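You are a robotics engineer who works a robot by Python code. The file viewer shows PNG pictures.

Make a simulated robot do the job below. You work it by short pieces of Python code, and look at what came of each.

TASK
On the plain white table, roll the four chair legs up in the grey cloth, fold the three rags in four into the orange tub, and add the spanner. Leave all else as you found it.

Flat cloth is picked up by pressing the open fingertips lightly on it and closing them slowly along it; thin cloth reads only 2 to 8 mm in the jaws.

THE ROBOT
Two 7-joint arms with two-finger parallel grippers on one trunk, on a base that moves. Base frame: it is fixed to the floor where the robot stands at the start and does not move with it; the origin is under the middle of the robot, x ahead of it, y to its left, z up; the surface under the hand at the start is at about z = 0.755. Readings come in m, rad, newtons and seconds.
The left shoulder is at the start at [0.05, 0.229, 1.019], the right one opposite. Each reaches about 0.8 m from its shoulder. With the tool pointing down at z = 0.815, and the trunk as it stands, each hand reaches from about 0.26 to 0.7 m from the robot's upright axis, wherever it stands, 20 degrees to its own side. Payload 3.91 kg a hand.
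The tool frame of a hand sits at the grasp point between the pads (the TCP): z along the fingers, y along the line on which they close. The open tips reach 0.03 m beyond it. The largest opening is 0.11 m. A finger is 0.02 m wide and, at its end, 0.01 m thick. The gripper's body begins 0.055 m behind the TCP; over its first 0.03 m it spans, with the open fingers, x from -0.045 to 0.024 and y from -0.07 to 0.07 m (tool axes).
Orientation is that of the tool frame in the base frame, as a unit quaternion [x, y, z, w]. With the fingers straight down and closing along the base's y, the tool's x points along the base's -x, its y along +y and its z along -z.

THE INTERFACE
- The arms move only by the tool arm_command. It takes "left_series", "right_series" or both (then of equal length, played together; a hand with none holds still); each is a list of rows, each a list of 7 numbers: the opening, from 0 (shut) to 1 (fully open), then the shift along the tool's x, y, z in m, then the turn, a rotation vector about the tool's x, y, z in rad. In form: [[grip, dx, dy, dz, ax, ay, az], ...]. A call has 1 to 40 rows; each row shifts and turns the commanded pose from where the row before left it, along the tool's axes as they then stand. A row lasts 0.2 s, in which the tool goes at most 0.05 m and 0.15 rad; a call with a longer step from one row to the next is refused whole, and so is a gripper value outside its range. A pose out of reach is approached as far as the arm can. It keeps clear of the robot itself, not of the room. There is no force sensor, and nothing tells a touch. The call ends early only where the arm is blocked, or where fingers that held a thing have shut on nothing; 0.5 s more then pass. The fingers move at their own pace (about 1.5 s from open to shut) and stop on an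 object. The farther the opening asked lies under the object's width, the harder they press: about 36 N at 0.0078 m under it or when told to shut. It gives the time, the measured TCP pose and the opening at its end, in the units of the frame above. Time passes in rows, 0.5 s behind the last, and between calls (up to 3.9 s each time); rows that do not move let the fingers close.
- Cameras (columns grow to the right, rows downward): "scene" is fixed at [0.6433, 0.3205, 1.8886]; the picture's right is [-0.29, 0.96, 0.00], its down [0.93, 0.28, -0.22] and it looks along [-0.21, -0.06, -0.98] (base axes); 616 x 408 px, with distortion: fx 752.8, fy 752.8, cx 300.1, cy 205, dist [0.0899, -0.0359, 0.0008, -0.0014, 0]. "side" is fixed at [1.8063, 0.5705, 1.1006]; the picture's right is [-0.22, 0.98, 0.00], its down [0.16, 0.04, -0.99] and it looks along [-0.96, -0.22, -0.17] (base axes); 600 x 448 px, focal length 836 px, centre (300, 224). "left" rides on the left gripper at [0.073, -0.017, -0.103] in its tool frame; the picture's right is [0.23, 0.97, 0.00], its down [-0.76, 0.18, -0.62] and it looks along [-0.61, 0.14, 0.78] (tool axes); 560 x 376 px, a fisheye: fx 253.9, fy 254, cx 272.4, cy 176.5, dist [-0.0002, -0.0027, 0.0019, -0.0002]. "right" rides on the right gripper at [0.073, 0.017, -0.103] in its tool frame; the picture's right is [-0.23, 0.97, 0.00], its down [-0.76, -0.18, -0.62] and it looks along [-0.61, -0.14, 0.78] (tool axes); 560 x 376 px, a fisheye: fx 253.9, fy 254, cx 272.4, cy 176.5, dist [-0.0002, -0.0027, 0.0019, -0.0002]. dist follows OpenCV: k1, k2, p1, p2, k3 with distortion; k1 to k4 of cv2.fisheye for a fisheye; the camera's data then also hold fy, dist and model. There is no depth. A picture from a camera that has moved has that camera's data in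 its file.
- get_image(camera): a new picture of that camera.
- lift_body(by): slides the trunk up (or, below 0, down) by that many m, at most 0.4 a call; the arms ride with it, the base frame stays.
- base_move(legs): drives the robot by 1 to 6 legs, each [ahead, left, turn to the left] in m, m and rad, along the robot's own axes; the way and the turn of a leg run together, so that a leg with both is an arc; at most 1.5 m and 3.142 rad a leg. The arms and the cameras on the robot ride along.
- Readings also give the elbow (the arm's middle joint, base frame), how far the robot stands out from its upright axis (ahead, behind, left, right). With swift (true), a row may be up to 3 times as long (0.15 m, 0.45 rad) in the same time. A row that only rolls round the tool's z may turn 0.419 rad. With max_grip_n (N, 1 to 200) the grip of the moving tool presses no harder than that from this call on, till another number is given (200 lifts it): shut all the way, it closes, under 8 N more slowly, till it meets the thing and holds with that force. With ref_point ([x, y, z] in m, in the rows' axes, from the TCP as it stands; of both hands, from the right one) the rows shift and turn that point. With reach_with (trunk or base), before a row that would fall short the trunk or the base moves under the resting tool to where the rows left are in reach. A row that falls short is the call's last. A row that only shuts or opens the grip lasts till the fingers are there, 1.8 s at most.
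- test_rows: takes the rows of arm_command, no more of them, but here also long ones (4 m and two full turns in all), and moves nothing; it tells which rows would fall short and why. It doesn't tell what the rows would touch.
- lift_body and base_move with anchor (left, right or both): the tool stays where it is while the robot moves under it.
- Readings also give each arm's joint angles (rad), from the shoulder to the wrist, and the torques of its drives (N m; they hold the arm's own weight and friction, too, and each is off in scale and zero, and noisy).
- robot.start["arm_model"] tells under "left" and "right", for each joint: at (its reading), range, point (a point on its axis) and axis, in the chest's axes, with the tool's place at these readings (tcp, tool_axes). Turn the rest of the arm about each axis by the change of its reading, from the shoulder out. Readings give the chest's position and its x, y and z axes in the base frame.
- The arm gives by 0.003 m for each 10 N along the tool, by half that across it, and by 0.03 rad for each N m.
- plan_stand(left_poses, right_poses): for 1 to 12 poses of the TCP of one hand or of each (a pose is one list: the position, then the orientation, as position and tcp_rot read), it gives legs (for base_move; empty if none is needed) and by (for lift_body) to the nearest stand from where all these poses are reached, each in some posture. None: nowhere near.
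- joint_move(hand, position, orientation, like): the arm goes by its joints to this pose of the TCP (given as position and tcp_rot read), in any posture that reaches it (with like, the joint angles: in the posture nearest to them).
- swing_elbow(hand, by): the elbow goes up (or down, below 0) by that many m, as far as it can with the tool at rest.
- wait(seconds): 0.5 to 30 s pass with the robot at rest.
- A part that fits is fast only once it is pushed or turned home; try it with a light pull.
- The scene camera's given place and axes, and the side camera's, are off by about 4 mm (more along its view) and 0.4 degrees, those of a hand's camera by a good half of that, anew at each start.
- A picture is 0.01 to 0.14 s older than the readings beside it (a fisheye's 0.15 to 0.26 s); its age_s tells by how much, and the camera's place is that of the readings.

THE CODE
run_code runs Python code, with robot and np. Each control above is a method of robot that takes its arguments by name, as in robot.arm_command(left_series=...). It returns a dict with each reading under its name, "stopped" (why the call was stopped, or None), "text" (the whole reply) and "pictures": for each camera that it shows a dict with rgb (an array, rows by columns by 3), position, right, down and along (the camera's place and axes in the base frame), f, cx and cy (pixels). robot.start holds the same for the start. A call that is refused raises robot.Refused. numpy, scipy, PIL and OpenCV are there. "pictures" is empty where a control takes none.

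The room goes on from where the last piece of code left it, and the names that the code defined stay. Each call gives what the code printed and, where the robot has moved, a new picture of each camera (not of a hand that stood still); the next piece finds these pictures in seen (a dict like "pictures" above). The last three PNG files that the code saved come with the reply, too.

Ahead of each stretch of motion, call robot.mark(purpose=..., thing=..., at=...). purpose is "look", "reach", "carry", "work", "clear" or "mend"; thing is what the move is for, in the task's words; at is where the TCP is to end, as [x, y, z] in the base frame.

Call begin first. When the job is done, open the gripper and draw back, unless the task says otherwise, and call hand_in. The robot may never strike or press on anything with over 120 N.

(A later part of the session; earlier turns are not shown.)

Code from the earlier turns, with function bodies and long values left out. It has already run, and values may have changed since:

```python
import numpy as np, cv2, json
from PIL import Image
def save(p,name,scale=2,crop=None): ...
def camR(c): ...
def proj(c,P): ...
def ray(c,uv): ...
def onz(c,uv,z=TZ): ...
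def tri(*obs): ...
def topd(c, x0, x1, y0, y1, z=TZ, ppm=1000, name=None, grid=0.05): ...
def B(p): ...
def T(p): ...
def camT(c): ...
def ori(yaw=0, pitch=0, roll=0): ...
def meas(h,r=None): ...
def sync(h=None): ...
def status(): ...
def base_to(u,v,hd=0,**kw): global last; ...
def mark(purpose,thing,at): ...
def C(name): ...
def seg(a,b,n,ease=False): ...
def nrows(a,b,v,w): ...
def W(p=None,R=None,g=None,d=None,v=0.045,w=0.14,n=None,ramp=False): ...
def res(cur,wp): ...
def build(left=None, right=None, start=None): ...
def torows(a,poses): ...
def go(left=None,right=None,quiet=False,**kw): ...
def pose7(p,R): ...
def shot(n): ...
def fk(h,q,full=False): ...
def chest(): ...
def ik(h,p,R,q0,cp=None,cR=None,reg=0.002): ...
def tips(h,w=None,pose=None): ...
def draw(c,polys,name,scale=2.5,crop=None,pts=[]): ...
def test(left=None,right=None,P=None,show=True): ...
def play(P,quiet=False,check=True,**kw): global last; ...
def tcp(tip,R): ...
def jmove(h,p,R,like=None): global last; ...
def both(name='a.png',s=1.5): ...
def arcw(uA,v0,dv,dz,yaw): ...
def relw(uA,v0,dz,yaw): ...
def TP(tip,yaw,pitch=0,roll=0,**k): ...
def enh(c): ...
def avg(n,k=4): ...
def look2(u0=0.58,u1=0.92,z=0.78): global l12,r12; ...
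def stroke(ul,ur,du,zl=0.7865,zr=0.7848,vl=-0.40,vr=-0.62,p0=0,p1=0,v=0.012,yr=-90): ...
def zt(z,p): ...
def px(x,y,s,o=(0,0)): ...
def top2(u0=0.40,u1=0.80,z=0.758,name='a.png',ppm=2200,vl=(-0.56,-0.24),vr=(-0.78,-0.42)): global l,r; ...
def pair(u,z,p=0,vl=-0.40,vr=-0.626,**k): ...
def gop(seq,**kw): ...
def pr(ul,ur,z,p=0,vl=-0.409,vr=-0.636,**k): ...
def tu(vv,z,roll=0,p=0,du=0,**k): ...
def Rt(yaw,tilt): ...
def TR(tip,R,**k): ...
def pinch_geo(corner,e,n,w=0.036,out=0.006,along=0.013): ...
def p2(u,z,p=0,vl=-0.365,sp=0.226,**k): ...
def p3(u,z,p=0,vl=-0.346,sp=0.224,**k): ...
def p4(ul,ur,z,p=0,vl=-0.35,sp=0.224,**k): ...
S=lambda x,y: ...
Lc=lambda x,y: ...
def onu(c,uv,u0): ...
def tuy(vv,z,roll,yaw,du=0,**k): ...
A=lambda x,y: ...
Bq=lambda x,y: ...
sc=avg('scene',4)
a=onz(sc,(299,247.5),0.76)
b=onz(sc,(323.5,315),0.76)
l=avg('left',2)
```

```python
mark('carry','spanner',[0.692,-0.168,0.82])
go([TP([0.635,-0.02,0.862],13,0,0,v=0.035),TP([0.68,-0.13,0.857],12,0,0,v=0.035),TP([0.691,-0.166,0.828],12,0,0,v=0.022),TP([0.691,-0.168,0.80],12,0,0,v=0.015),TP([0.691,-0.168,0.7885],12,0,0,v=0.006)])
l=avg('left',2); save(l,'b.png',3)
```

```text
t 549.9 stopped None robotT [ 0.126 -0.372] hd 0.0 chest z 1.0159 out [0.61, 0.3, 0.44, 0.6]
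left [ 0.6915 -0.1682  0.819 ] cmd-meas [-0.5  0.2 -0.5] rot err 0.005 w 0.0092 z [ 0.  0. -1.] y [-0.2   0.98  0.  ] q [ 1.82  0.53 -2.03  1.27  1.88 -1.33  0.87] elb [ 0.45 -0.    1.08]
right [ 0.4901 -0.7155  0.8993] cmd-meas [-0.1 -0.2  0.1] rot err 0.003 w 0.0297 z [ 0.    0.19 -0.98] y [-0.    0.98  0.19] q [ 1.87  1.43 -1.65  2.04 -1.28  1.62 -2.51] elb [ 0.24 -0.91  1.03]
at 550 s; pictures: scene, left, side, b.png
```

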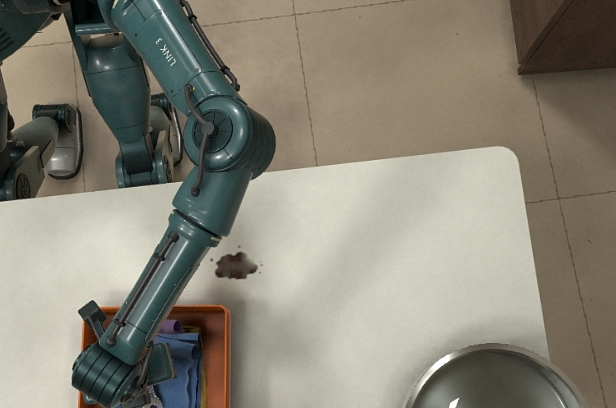

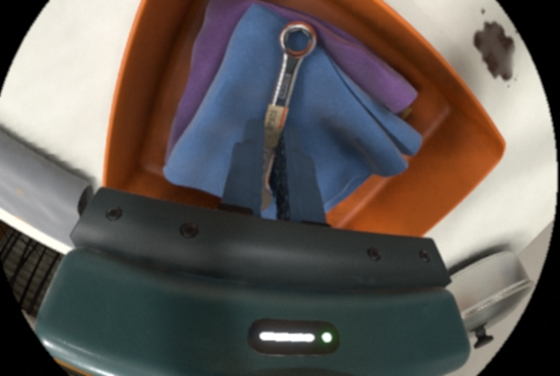

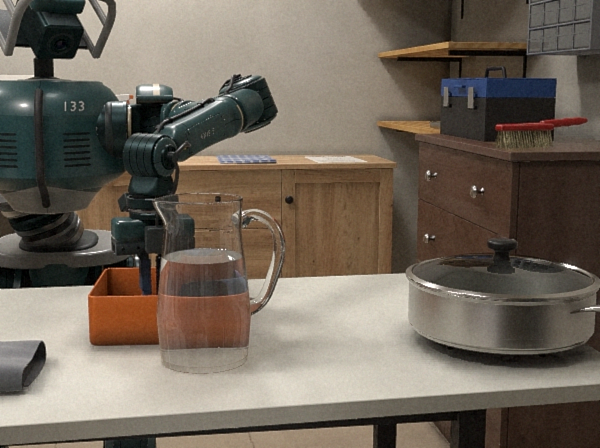

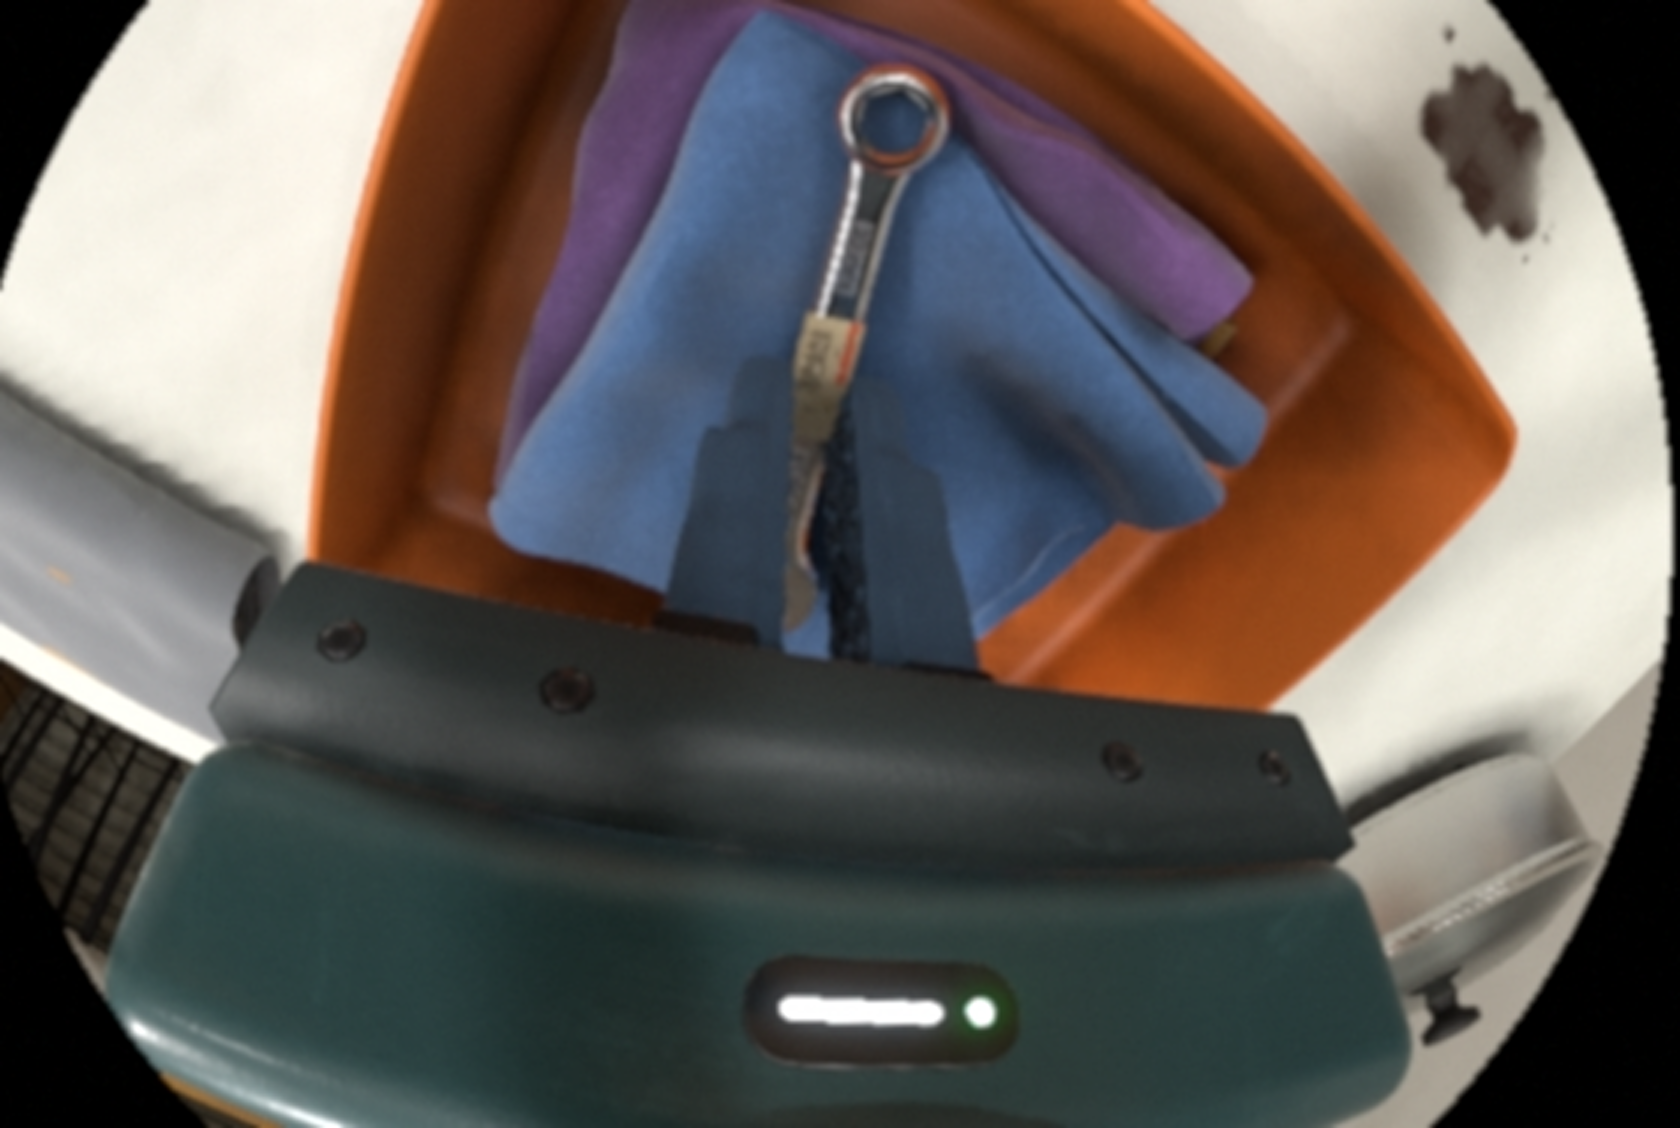

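```python
mark('clear','spanner',[0.52,-0.12,0.97])
go([TP([0.691,-0.168,0.7865],12,0,0,v=0.004),TP([0.691,-0.168,0.7875],12,0,0,g=0.026/0.11,n=3,ramp=True),TP([0.691,-0.168,0.815],12,0,0,v=0.015),TP([0.675,-0.163,0.885],8,0,0,g=0.05/0.11,v=0.035),TP([0.52,-0.12,0.94],0,0,0,g=0.06/0.11,v=0.04)])
l=avg('left',3); save(l,'b.png',3)
sc=avg('scene',5); save(enh(sc),'a.png',6,(60,260,260,408))
r=avg('right',3); save(r,'c.png',3)
```

```text
t 553.6 stopped None robotT [ 0.126 -0.372] hd 0.0 chest z 1.0155 out [0.44, 0.3, 0.55, 0.6]
left [ 0.5198 -0.1193  0.9702] cmd-meas [ 0.2 -0.7 -0.2] rot err 0.007 w 0.0601 z [ 0.01 -0.   -1.  ] y [ 0.  1. -0.] q [ 2.26  1.   -1.93  1.97  1.99 -1.65  0.92] elb [0.32 0.11 1.13]
right [ 0.4902 -0.7157  0.8992] cmd-meas [-0.2 -0.   0.2] rot err 0.003 w 0.0297 z [ 0.    0.19 -0.98] y [0.   0.98 0.19] q [ 1.87  1.43 -1.65  2.04 -1.28  1.63 -2.51] elb [ 0.24 -0.91  1.03]
at 554 s; pictures: scene, left, side, b.png, a.png, c.png
```

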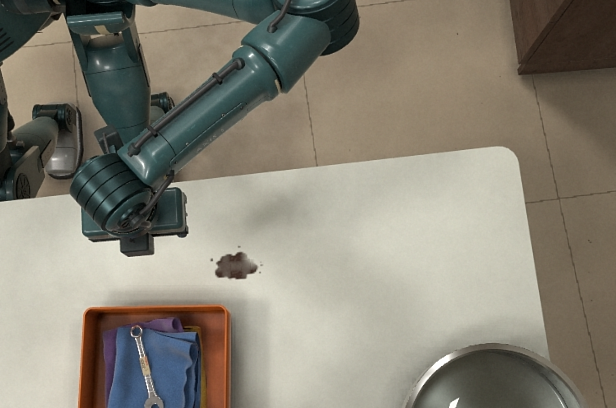

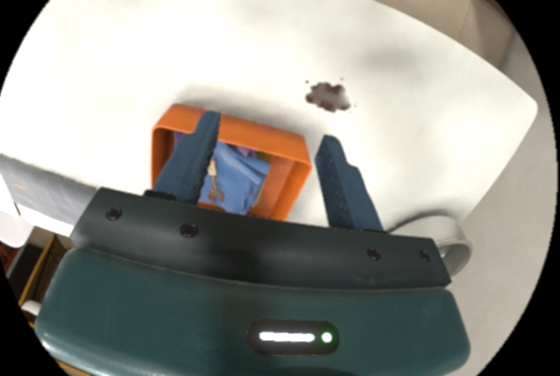

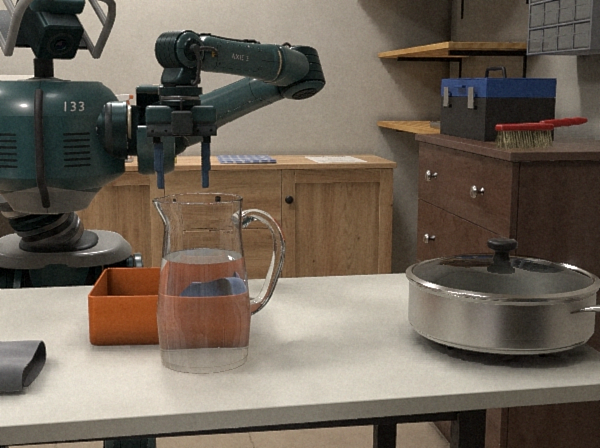

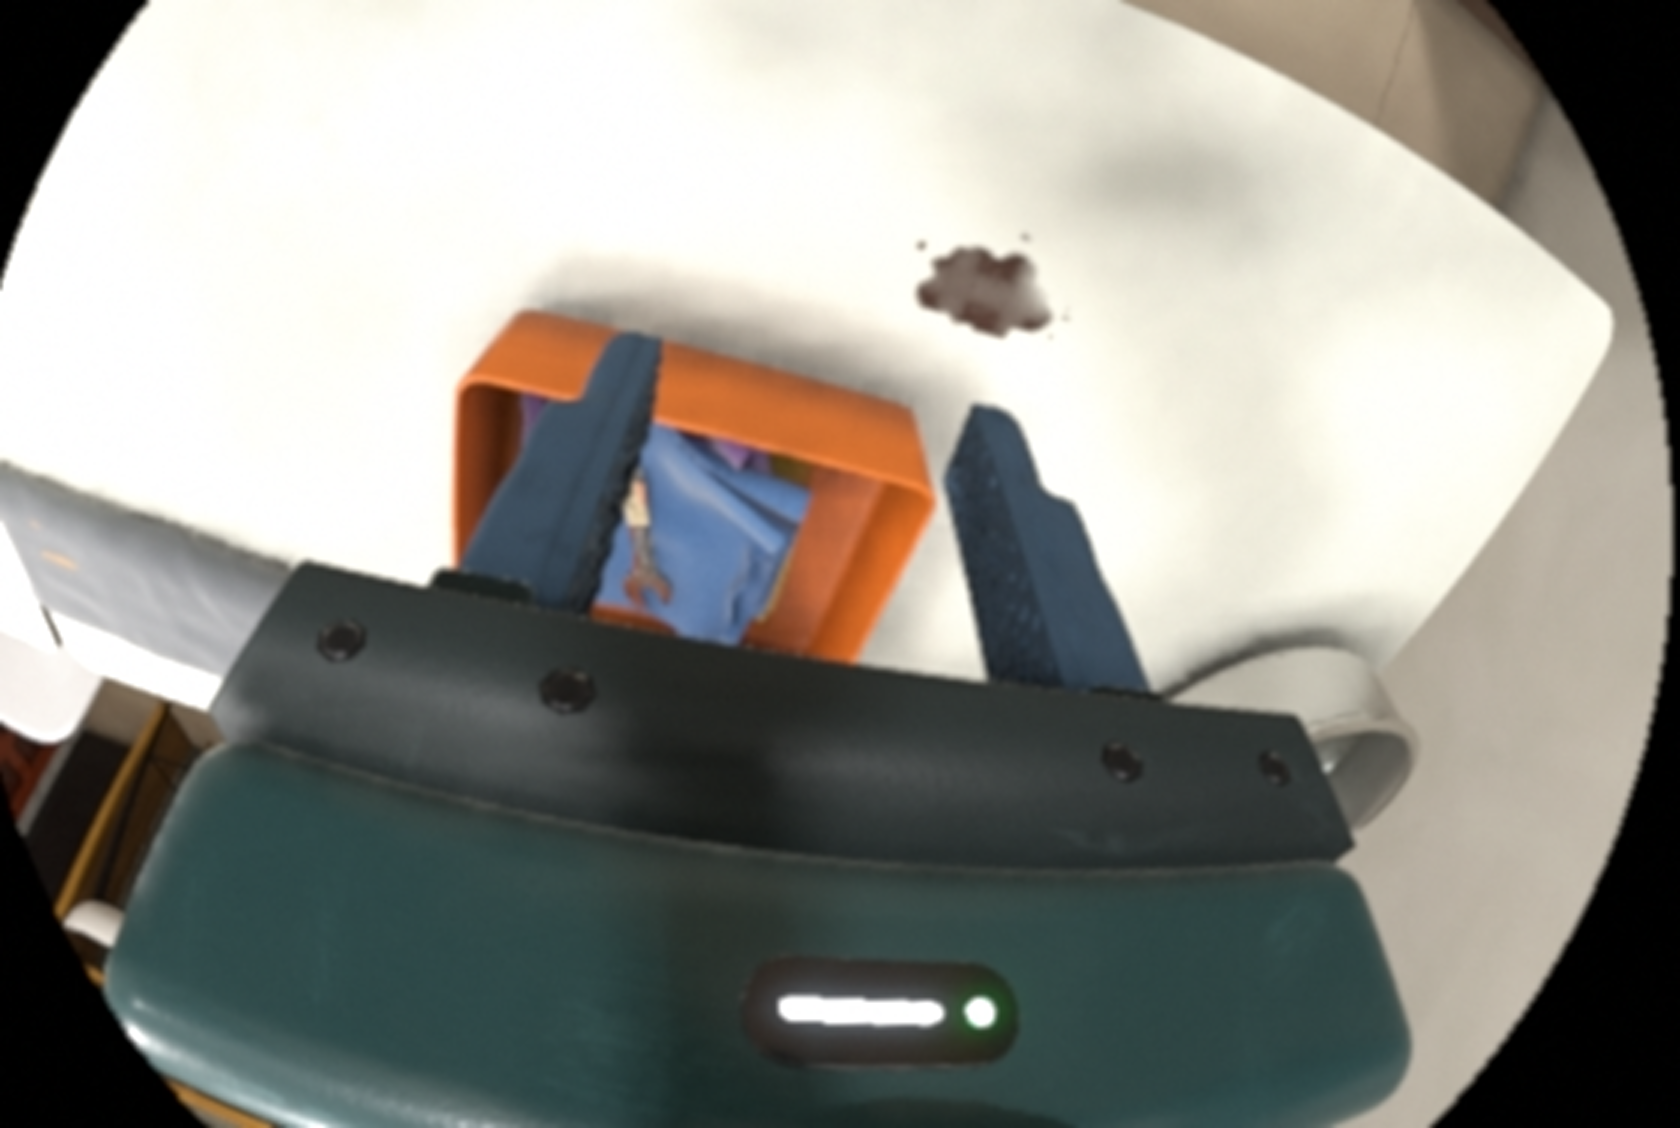

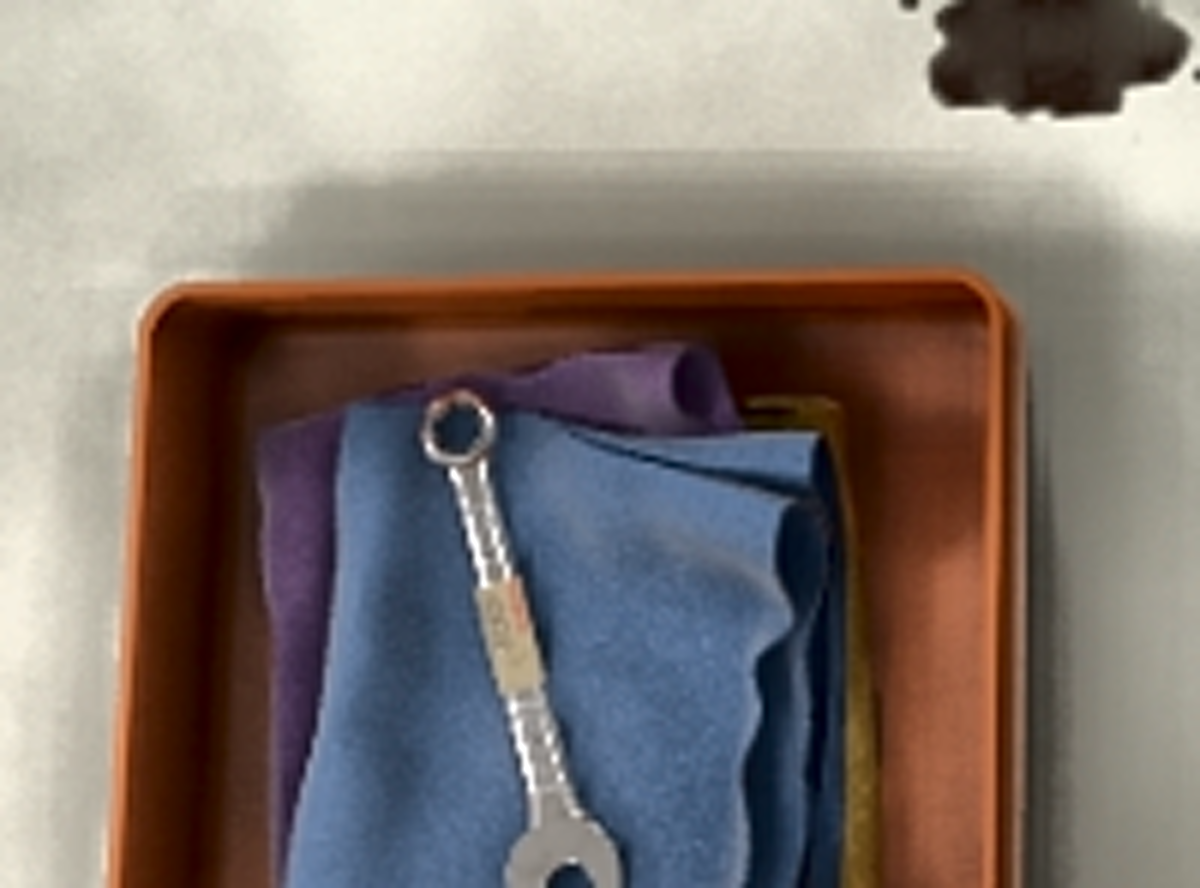

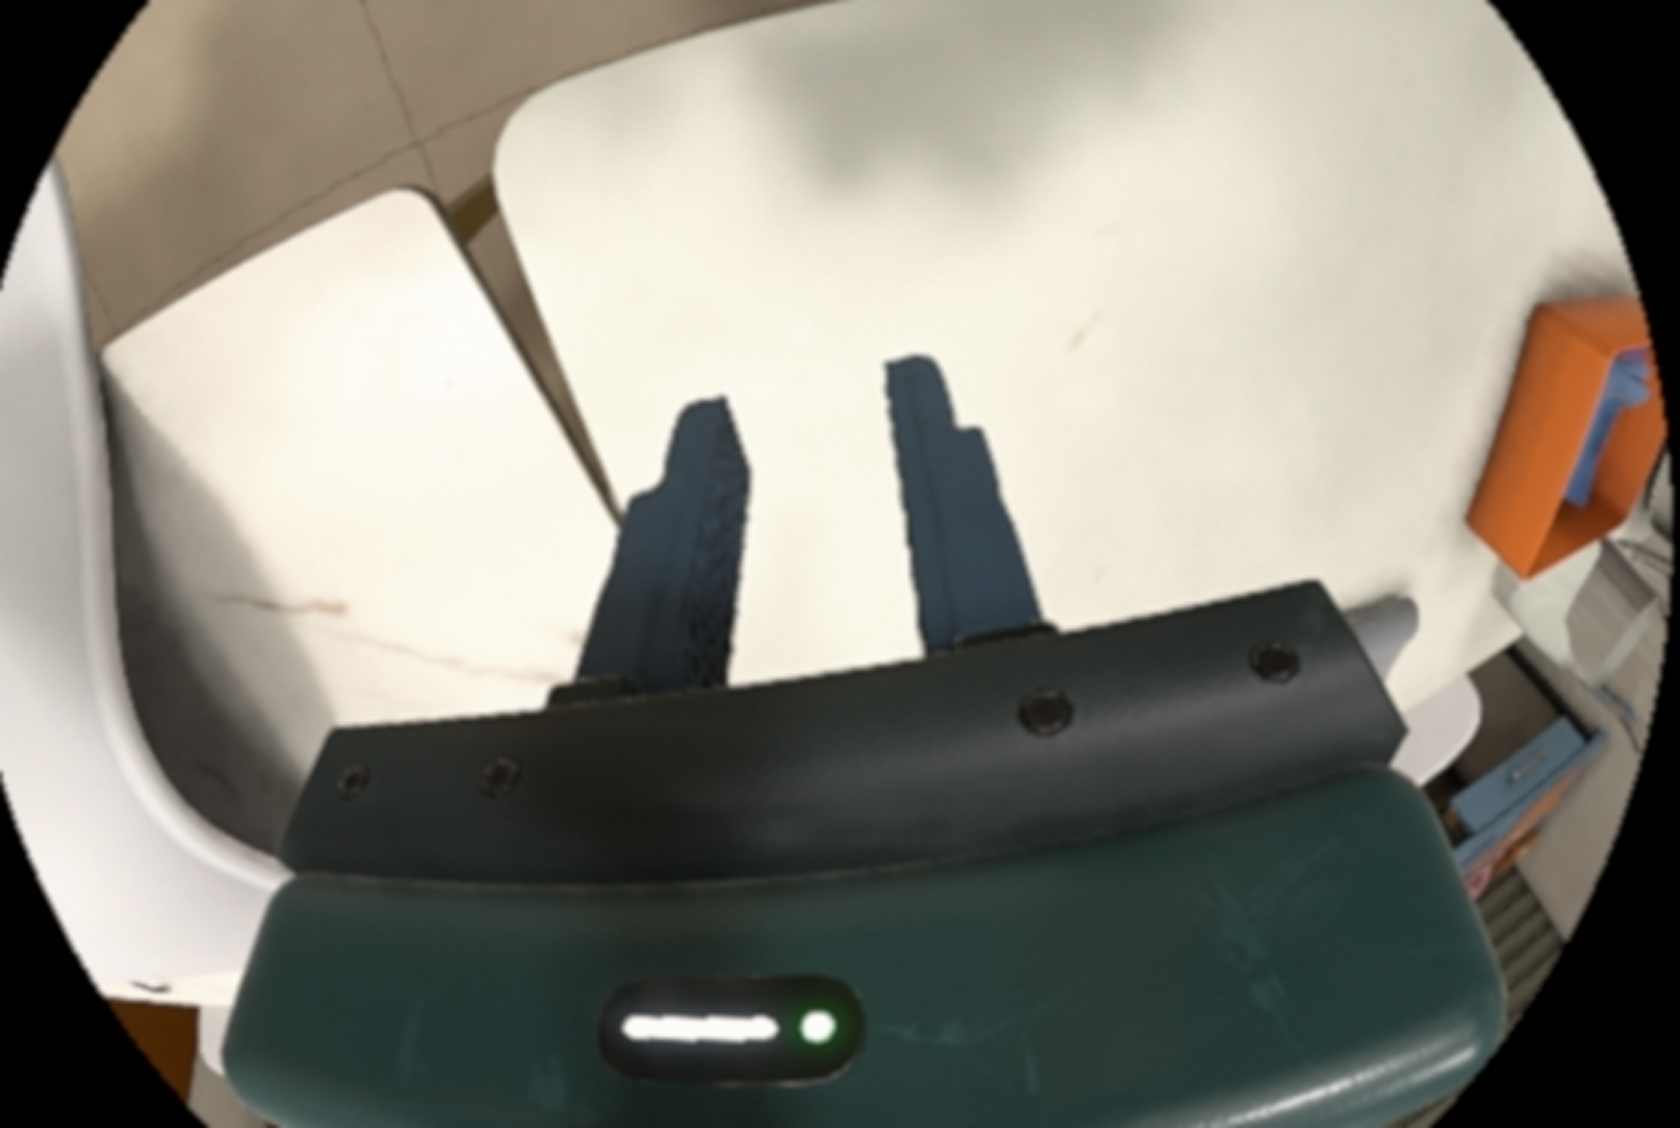

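```python
s0=robot.start['pictures']
sc=avg('scene',3); sd=avg('side',3)
Image.fromarray(np.hstack([np.asarray(s0['scene']['rgb']),np.asarray(sc['rgb'])]).astype(np.uint8)).save('a.png')
Image.fromarray(np.hstack([np.asarray(s0['side']['rgb']),np.asarray(sd['rgb'])]).astype(np.uint8)).save('b.png')
status()
```

```text
t 553.6 stopped None robotT [ 0.126 -0.372] hd 0.0 chest z 1.0155 out [0.44, 0.3, 0.55, 0.6]
left [ 0.5198 -0.1193  0.9702] cmd-meas [ 0.2 -0.7 -0.2] rot err 0.007 w 0.0601 z [ 0.01 -0.   -1.  ] y [ 0.  1. -0.] q [ 2.26  1.   -1.93  1.97  1.99 -1.65  0.92] elb [0.32 0.11 1.13]
right [ 0.4902 -0.7157  0.8992] cmd-meas [-0.2 -0.   0.2] rot err 0.003 w 0.0297 z [ 0.    0.19 -0.98] y [0.   0.98 0.19] q [ 1.87  1.43 -1.65  2.04 -1.28  1.63 -2.51] elb [ 0.24 -0.91  1.03]
at 554 s; pictures: a.png, b.png
```

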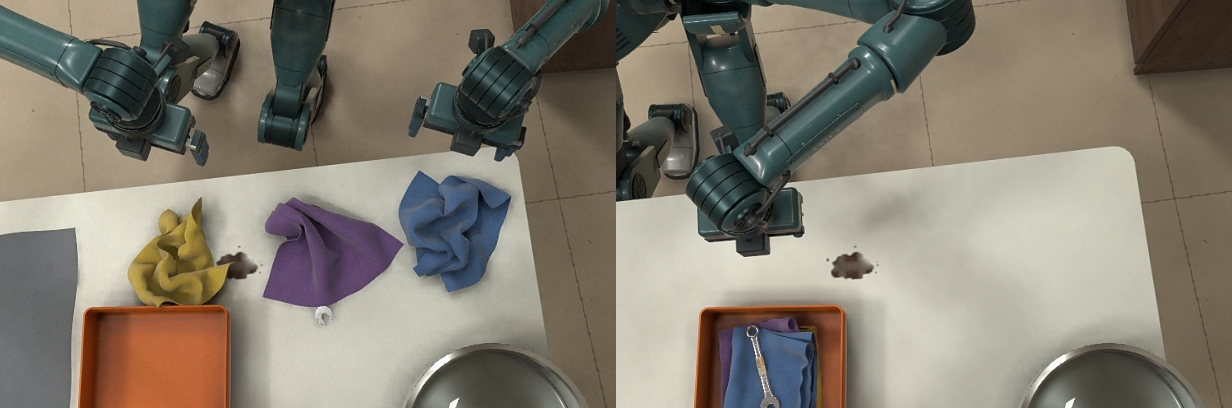

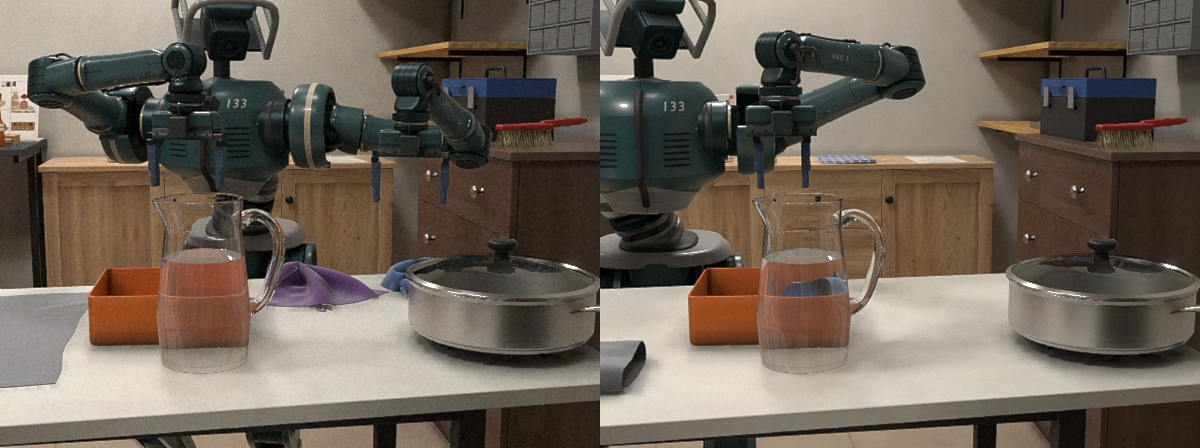

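Request:
hand_in()

```text
Handed in.
```

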